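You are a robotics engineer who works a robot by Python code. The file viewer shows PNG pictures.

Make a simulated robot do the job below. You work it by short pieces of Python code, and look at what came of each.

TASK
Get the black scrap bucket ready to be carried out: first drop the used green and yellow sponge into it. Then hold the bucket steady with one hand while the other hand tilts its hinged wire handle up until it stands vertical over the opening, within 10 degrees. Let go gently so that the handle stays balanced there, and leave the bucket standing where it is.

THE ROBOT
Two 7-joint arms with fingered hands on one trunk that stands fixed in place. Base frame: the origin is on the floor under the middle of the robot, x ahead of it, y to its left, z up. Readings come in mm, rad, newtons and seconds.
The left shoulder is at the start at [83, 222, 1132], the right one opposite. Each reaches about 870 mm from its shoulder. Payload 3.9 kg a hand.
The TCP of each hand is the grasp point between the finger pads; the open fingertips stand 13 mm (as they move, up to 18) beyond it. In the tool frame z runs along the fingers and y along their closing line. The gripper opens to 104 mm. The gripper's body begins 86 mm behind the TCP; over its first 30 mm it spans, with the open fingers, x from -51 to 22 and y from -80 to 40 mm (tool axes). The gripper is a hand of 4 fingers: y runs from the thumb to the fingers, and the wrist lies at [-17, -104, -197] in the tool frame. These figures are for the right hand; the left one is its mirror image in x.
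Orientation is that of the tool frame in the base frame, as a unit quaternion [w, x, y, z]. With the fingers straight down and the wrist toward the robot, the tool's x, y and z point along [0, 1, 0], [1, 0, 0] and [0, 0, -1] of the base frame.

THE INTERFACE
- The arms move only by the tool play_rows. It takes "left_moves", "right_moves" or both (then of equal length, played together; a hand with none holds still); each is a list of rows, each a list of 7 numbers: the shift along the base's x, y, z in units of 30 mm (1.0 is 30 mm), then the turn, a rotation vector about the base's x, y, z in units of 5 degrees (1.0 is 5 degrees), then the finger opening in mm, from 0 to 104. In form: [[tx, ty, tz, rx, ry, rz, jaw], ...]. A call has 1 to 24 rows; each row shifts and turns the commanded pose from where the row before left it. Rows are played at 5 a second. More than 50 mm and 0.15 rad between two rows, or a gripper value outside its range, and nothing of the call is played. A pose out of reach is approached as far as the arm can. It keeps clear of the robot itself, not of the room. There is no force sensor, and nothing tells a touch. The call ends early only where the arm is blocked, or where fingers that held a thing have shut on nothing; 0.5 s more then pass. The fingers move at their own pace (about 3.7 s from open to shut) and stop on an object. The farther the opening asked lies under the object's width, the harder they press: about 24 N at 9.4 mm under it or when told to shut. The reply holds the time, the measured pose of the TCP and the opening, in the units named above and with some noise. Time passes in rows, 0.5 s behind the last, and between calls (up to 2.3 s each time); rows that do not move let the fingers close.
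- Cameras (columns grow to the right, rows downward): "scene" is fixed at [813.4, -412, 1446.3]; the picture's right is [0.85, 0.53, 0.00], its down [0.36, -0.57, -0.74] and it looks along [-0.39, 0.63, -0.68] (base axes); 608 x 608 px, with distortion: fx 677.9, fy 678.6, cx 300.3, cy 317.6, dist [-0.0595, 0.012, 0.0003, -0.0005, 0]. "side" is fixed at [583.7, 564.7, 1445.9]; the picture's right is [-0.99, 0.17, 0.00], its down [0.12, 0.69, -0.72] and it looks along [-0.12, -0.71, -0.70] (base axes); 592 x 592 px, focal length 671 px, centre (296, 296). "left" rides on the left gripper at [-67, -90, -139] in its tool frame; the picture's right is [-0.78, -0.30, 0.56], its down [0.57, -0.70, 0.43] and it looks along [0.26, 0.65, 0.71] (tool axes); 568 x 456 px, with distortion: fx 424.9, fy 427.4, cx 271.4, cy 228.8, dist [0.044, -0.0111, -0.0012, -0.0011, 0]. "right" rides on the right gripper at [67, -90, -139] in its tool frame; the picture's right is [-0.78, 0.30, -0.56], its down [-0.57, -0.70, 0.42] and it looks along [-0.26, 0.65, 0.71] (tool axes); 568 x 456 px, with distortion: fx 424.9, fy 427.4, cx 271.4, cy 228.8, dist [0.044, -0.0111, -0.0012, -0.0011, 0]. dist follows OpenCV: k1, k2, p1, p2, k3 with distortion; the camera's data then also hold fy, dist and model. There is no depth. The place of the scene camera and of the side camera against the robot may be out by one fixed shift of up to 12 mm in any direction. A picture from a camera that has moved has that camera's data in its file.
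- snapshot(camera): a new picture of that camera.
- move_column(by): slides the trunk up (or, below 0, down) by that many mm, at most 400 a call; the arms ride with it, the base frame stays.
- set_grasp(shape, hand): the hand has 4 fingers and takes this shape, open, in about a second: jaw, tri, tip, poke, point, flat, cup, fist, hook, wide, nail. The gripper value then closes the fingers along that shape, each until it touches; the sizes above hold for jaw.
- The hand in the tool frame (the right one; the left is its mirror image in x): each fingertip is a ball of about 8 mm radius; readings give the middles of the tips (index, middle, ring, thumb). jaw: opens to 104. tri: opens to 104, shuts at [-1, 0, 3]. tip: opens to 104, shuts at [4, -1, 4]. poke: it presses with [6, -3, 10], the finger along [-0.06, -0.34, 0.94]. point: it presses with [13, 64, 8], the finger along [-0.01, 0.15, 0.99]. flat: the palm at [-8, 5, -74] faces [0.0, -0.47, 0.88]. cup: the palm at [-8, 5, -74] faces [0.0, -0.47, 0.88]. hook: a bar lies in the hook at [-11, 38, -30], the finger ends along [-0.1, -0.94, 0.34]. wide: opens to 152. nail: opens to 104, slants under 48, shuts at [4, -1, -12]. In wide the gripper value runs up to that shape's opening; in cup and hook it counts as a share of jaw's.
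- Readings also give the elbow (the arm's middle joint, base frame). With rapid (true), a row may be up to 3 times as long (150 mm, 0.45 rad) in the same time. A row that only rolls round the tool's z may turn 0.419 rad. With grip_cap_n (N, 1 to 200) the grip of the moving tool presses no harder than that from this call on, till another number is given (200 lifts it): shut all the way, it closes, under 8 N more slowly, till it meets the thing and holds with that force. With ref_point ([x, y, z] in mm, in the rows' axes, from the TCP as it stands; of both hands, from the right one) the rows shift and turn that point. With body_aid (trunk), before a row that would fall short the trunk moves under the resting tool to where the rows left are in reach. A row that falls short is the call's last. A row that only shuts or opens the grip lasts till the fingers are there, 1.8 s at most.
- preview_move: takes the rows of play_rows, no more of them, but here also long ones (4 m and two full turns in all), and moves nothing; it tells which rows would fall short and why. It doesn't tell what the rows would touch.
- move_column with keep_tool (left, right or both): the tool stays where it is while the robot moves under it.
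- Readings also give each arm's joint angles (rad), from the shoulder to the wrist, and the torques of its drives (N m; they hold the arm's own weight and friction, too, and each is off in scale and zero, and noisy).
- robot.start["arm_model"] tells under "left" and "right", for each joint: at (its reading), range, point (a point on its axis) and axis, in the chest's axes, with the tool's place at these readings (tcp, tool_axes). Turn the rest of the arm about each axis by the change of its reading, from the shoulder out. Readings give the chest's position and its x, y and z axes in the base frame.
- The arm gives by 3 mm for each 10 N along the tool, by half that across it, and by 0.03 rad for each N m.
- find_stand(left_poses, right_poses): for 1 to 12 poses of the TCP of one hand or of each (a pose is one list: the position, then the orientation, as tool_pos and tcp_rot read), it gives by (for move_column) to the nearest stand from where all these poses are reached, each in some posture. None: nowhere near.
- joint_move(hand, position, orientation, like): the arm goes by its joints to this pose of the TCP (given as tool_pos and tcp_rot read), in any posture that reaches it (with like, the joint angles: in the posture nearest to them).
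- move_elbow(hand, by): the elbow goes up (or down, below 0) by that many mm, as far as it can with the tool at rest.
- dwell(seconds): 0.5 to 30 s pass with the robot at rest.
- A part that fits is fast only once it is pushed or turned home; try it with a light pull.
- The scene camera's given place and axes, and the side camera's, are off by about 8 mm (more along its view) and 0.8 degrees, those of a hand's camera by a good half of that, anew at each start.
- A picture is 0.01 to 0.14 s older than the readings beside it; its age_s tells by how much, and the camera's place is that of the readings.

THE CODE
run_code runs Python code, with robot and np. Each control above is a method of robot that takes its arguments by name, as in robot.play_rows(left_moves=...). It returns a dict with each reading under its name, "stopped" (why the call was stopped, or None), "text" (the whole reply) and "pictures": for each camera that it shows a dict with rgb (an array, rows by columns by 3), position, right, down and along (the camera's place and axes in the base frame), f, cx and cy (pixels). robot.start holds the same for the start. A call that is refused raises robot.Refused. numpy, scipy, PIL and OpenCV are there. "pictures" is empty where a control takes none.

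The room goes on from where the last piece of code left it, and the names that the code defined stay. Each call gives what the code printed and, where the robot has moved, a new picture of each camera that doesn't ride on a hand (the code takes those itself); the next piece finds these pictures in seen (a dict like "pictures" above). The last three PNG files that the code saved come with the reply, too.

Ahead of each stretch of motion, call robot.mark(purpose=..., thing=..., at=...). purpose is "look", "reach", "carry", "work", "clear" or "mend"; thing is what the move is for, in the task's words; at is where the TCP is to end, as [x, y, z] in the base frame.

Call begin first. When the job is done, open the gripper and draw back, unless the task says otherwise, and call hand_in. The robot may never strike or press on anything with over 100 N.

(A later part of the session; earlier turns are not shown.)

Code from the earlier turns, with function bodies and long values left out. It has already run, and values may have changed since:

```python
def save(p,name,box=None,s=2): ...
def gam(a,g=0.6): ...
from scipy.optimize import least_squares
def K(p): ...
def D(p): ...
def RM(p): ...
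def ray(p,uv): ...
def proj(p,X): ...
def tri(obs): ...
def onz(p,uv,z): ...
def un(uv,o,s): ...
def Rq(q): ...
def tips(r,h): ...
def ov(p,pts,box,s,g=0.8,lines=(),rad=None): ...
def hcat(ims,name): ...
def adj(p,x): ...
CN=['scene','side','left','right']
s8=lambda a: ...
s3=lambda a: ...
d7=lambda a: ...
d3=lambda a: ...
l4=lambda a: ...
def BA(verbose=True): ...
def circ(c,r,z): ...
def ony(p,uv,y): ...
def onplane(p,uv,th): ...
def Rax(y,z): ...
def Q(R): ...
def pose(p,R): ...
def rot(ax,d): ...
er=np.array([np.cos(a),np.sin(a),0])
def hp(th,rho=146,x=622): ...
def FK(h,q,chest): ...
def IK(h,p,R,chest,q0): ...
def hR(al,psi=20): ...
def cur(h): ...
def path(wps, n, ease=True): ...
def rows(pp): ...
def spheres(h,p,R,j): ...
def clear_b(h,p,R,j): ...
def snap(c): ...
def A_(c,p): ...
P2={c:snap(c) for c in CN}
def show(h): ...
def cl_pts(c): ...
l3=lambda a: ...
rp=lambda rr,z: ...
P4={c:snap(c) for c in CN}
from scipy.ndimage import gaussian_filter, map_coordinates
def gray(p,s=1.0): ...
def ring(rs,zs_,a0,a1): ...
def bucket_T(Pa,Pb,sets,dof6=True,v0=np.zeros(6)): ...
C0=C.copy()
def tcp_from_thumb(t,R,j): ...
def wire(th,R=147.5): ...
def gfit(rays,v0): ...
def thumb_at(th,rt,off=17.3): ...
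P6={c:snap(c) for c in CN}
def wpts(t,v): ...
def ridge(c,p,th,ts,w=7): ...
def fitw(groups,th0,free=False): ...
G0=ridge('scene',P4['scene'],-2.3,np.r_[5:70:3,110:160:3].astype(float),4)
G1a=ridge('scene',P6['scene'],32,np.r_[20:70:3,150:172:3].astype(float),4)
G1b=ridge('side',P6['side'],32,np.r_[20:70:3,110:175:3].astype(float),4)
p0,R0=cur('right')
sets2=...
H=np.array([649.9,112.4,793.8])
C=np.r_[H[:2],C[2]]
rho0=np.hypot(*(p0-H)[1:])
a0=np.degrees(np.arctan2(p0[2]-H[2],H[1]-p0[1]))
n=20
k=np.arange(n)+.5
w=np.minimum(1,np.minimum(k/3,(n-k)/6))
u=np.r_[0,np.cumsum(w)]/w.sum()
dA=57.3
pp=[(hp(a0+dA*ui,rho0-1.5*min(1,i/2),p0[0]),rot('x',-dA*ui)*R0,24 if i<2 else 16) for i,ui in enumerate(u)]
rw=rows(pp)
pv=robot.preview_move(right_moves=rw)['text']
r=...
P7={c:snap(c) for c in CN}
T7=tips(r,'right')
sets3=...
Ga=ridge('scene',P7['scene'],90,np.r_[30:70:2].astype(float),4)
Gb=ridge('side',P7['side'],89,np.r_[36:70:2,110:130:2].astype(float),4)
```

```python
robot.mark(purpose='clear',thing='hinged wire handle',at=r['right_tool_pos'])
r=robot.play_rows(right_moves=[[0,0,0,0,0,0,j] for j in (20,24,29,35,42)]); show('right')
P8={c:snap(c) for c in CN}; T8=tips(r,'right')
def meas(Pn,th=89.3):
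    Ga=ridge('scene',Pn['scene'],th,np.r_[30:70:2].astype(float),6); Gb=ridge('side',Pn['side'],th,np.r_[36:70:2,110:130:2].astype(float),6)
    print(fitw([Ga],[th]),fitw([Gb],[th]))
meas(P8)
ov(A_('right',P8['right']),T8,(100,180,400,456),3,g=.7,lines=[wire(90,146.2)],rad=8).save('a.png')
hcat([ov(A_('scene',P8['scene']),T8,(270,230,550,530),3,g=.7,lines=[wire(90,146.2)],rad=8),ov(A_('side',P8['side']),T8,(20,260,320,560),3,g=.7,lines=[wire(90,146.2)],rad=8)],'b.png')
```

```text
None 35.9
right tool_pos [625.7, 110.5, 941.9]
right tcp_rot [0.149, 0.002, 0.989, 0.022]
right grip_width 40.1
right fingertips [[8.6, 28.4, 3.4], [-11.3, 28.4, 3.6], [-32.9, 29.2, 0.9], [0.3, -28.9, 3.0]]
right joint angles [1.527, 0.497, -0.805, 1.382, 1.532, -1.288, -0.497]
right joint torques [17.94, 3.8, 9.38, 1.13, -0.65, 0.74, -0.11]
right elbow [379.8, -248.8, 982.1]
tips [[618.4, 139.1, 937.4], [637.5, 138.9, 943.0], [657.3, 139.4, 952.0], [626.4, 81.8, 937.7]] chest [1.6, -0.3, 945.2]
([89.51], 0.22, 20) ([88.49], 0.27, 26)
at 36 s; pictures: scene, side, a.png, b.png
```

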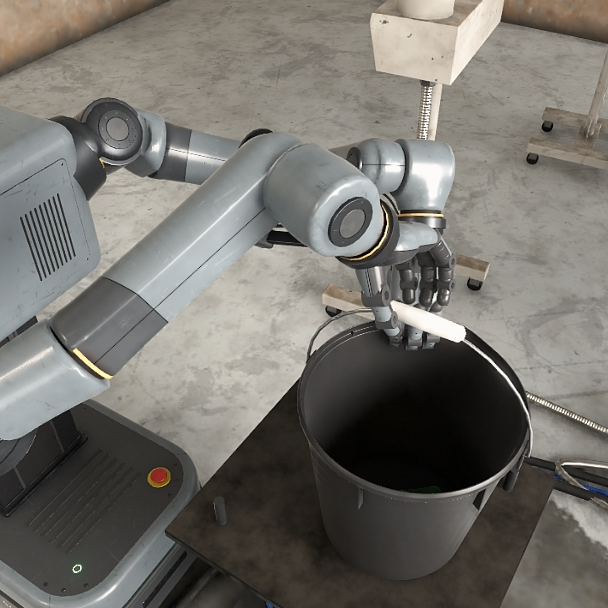

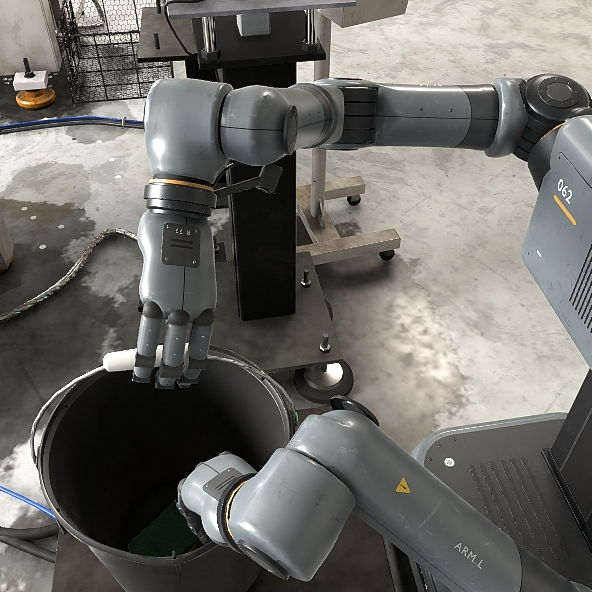

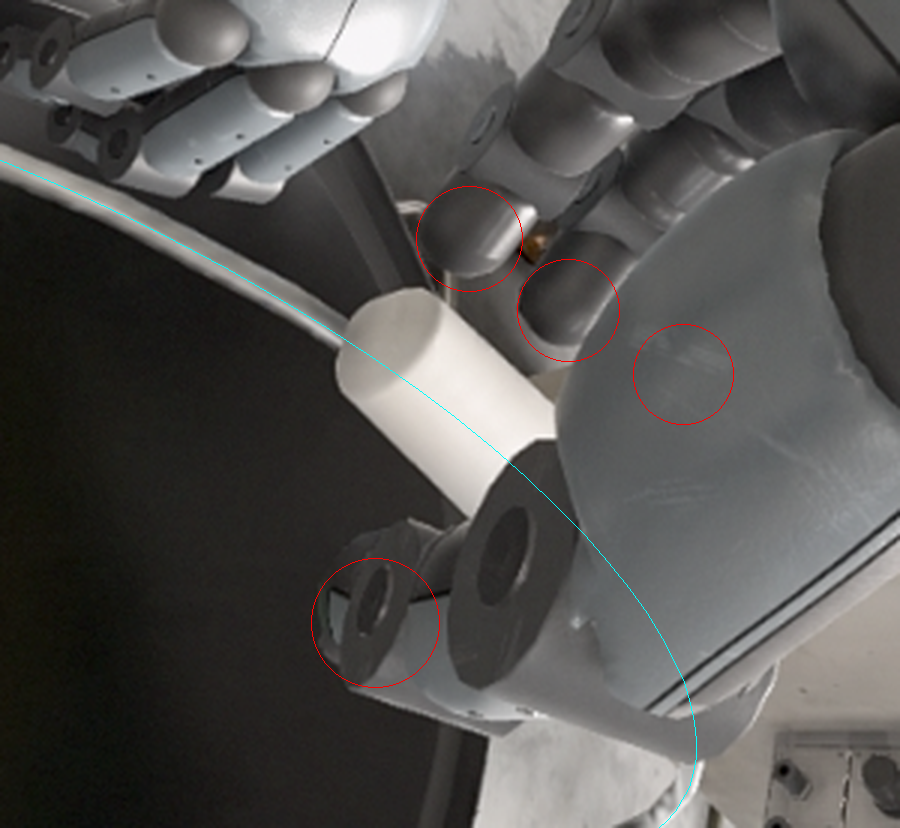

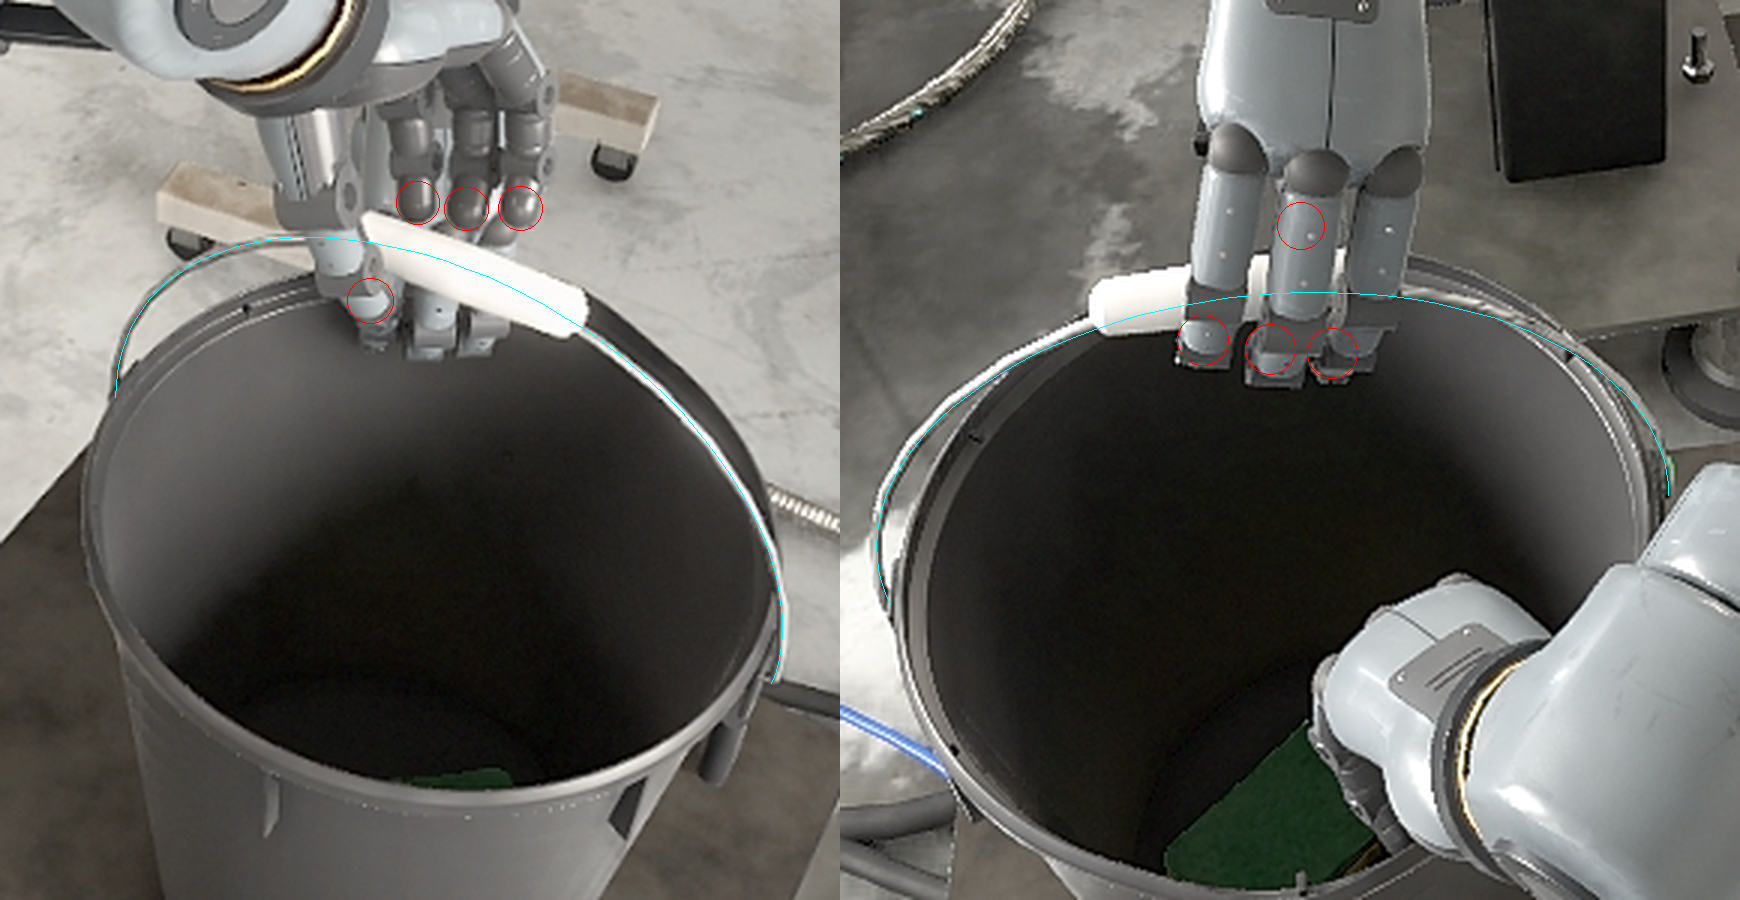

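```python
p0,R0=cur('right'); pend=np.array([555,-100,1015.])
pp=path([(p0,R0,42),(p0+[-6,0,30],R0,66),(p0+[-18,-12,66],R0,84),(pend,rot('z',-20)*rot('x',8)*R0,100)],14)
rw=rows(pp); pv=robot.preview_move(right_moves=rw)['text']; print(pv)
def clear_h(h,p,R,j):
    c,rad=spheres(h,p,R,j); Wp=wire(89,146.2); G=np.c_[np.linspace(608,692,20),np.full(20,110.),np.full(20,941.)]
    return round(float(min((np.linalg.norm(c[:,None]-Wp,axis=2).min(1)-rad-2).min(),(np.linalg.norm(c[:,None]-G,axis=2).min(1)-rad-10).min())))
print([clear_h('right',*w) for w in pp])
if pv.startswith('every row'):
    robot.mark(purpose='clear',thing='hinged wire handle',at=pend.tolist())
    r=robot.play_rows(right_moves=rw); show('right')
P9={c:snap(c) for c in CN}; meas(P9)
```

```text
every row is in reach
right fingertips at the last pose, as now bent (base frame): [[557.0, -69.0, 1014.0], [575.0, -77.0, 1020.0], [592.0, -85.0, 1029.0], [545.0, -126.0, 1007.0]]
[10, 12, 20, 40, 53, 51, 51, 52, 59, 71, 90, 115, 136, 151, 155]
None 39.2
right tool_pos [554.6, -98.6, 1014.8]
right tcp_rot [0.162, 0.181, 0.968, 0.063]
right grip_width 94.3
right fingertips [[12.3, 57.1, 3.2], [-10.6, 56.6, 4.2], [-35.1, 57.6, 0.6], [-1.0, -57.5, 1.0]]
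right joint angles [1.199, 1.141, -0.429, 2.005, 1.658, -1.326, -0.15]
right joint torques [13.61, 3.67, 8.79, -1.49, -0.73, 0.78, -0.18]
right elbow [287.7, -431.3, 971.3]
tips [[563.7, -40.9, 1018.5], [584.0, -49.8, 1024.2], [604.8, -58.2, 1034.8], [536.8, -152.2, 1003.8]] chest [1.6, -0.4, 945.4]
([89.49], 0.24, 20) ([88.46], 0.32, 27)
at 39 s; pictures: scene, side
```

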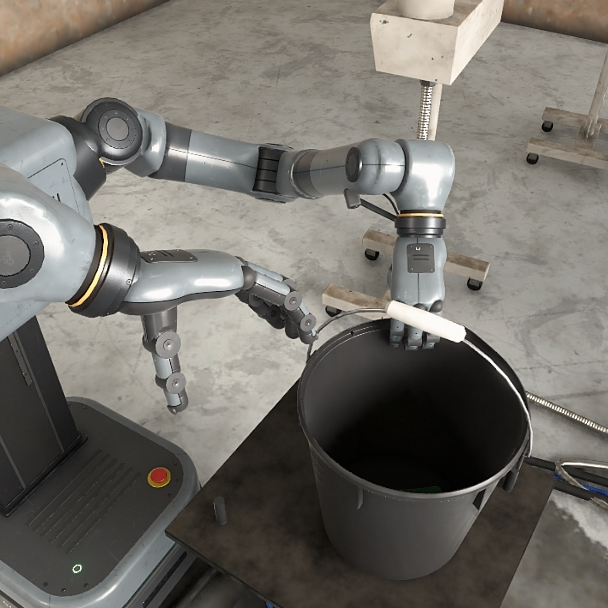

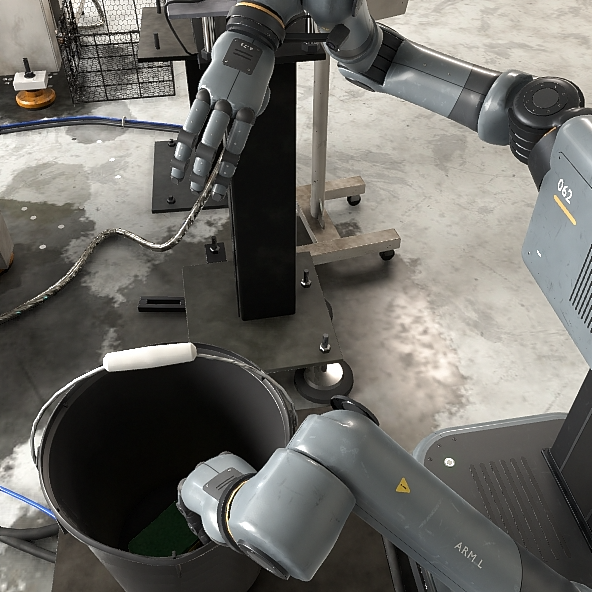

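```python
p0,R0=cur('left'); pend=np.array([505,335,915.])
pp=path([(p0,R0,46),(p0+[0,0,30]+2*er,R0,64),(p0+[0,0,62]+10*er,R0,80),(pend,rot('z',15)*R0,100)],13)
rw=[[0,0,0,0,0,0,j] for j in (6,12,19,28,38,46)]+rows(pp)
print([clear_b('left',*w)[0] for w in pp],min(clear_h('left',*w) for w in pp))
pv=robot.preview_move(left_moves=rw)['text']; print(pv)
if pv.startswith('every row'):
    robot.mark(purpose='clear',thing='black scrap bucket',at=pend.tolist())
    r=robot.play_rows(left_moves=rw); show('left')
P10={c:snap(c) for c in CN}; meas(P10)
Cn=C.copy(); C=C0; print('bucket vs start',bucket_T(P2,P10,sets3,v0=[-1,3,0,0,0,0])); C=Cn
hcat([ov(A_('scene',P10['scene']),[],(270,270,550,600),3,g=.7,lines=[wire(90,146.2)]),ov(A_('side',P10['side']),[],(20,290,350,592),3,g=.7,lines=[wire(90,146.2)])],'b.png')
```

```text
[8, 6, 10, 26, 40, 46, 53, 61, 70, 79, 90, 100, 107, 109] 66
every row is in reach
left fingertips at the last pose, as now bent (base frame): [[505.0, 326.0, 912.0], [517.0, 339.0, 913.0], [533.0, 349.0, 917.0], [497.0, 343.0, 913.0]]
None 45.3
left tool_pos [504.0, 336.0, 916.3]
left tcp_rot [0.001, 0.924, 0.382, -0.001]
left grip_width 96.2
left fingertips [[-11.5, 56.8, 3.0], [10.4, 57.0, 4.1], [34.5, 58.5, 1.0], [-0.6, -59.0, 2.3]]
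left joint angles [0.483, 1.168, 0.257, 1.984, 1.641, -1.735, -0.136]
left joint torques [10.55, 10.2, 6.5, 2.15, -0.41, 0.6, 0.07]
left elbow [190.8, 482.9, 874.8]
tips [[536.0, 287.7, 913.4], [551.6, 303.0, 912.2], [569.7, 318.9, 915.3], [461.9, 377.3, 913.9]] chest [1.6, -0.4, 945.4]
([89.49], 0.21, 20) ([88.51], 0.27, 27)
bucket vs start ([-1.28, 4.09, 0.0, 0.01, -0.02, 0.32], np.float64(0.6034768918550738))
at 45 s; pictures: scene, side, b.png
```

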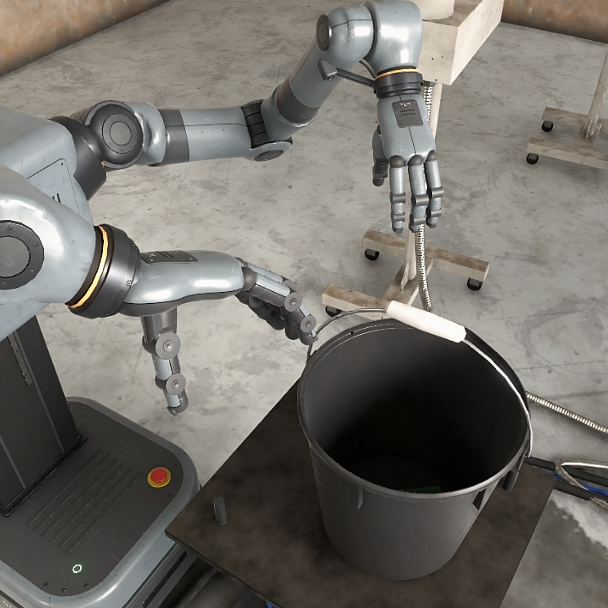

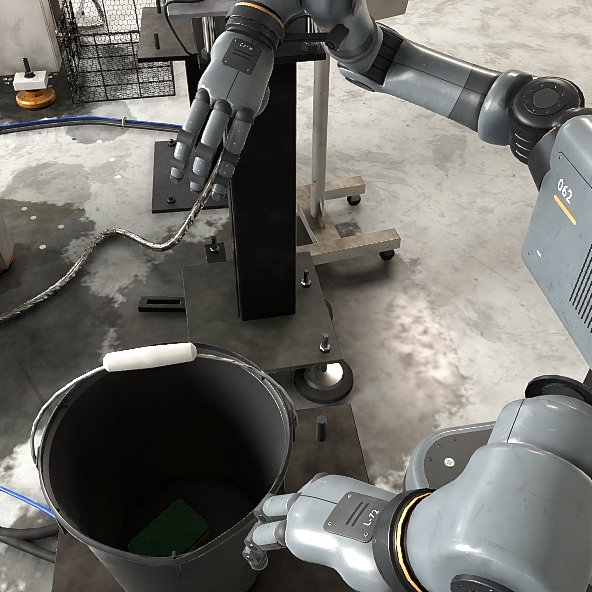

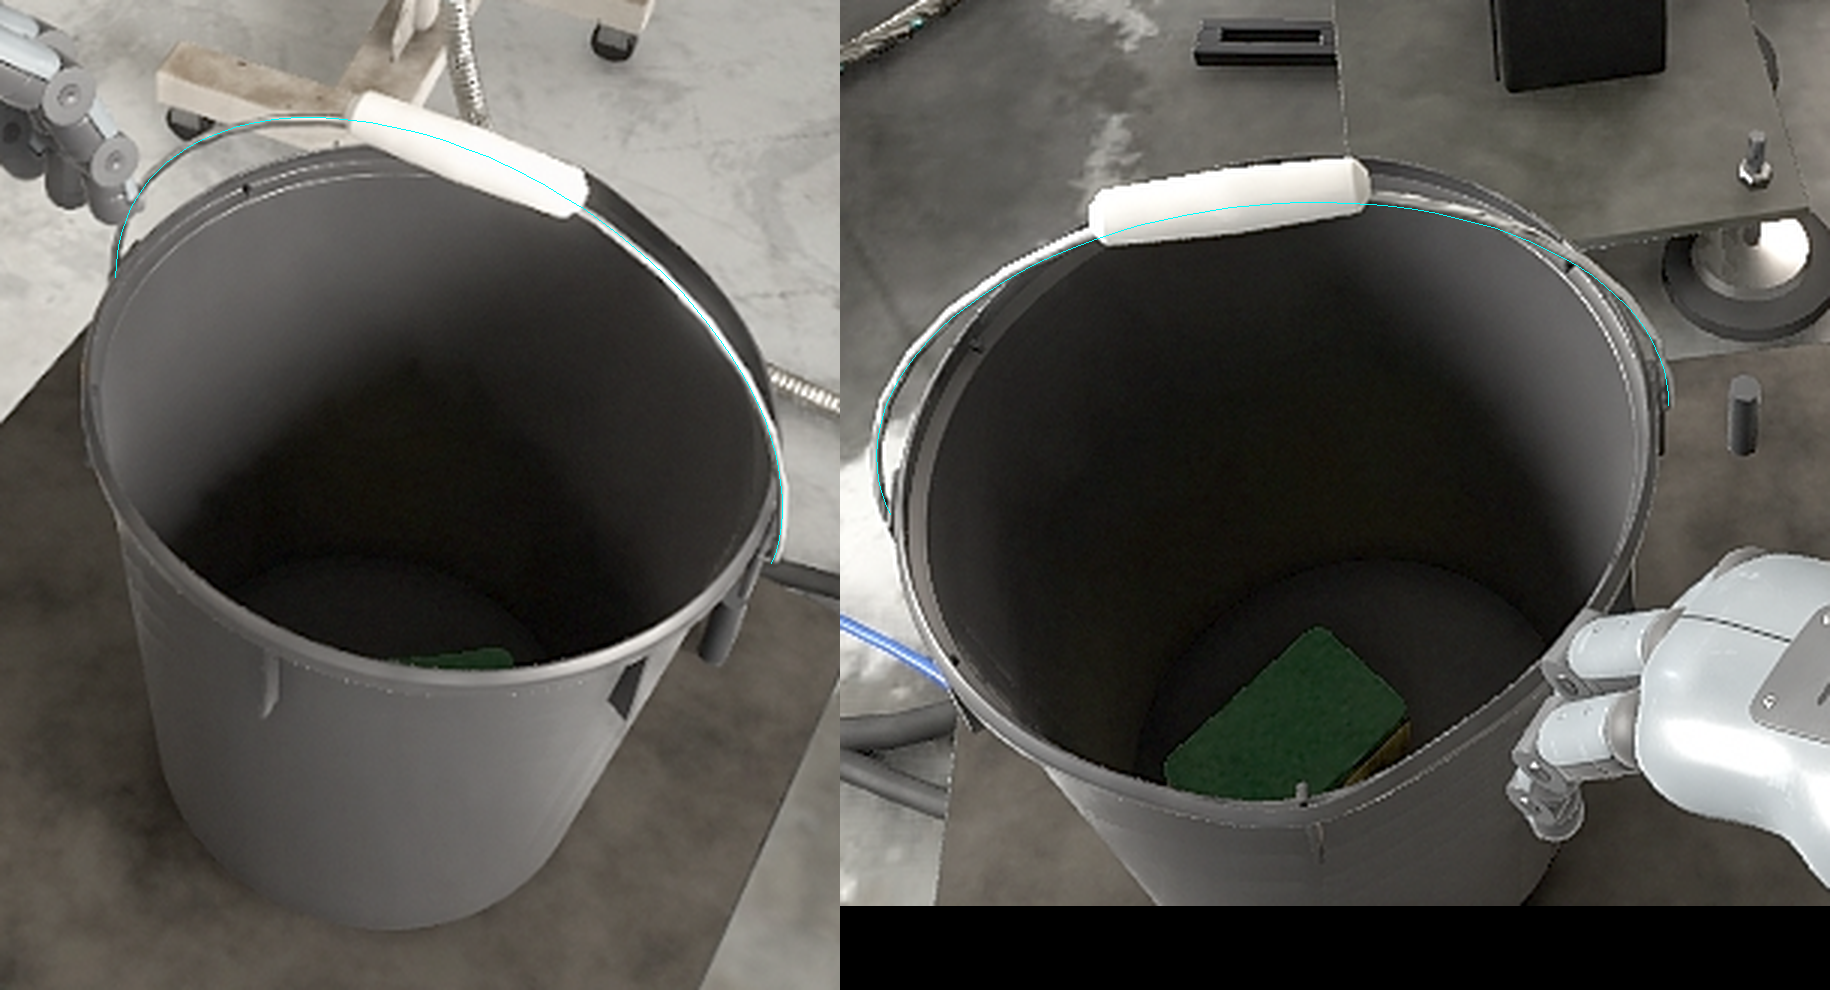

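Request:
hand_in()

```text
Handed in.
```

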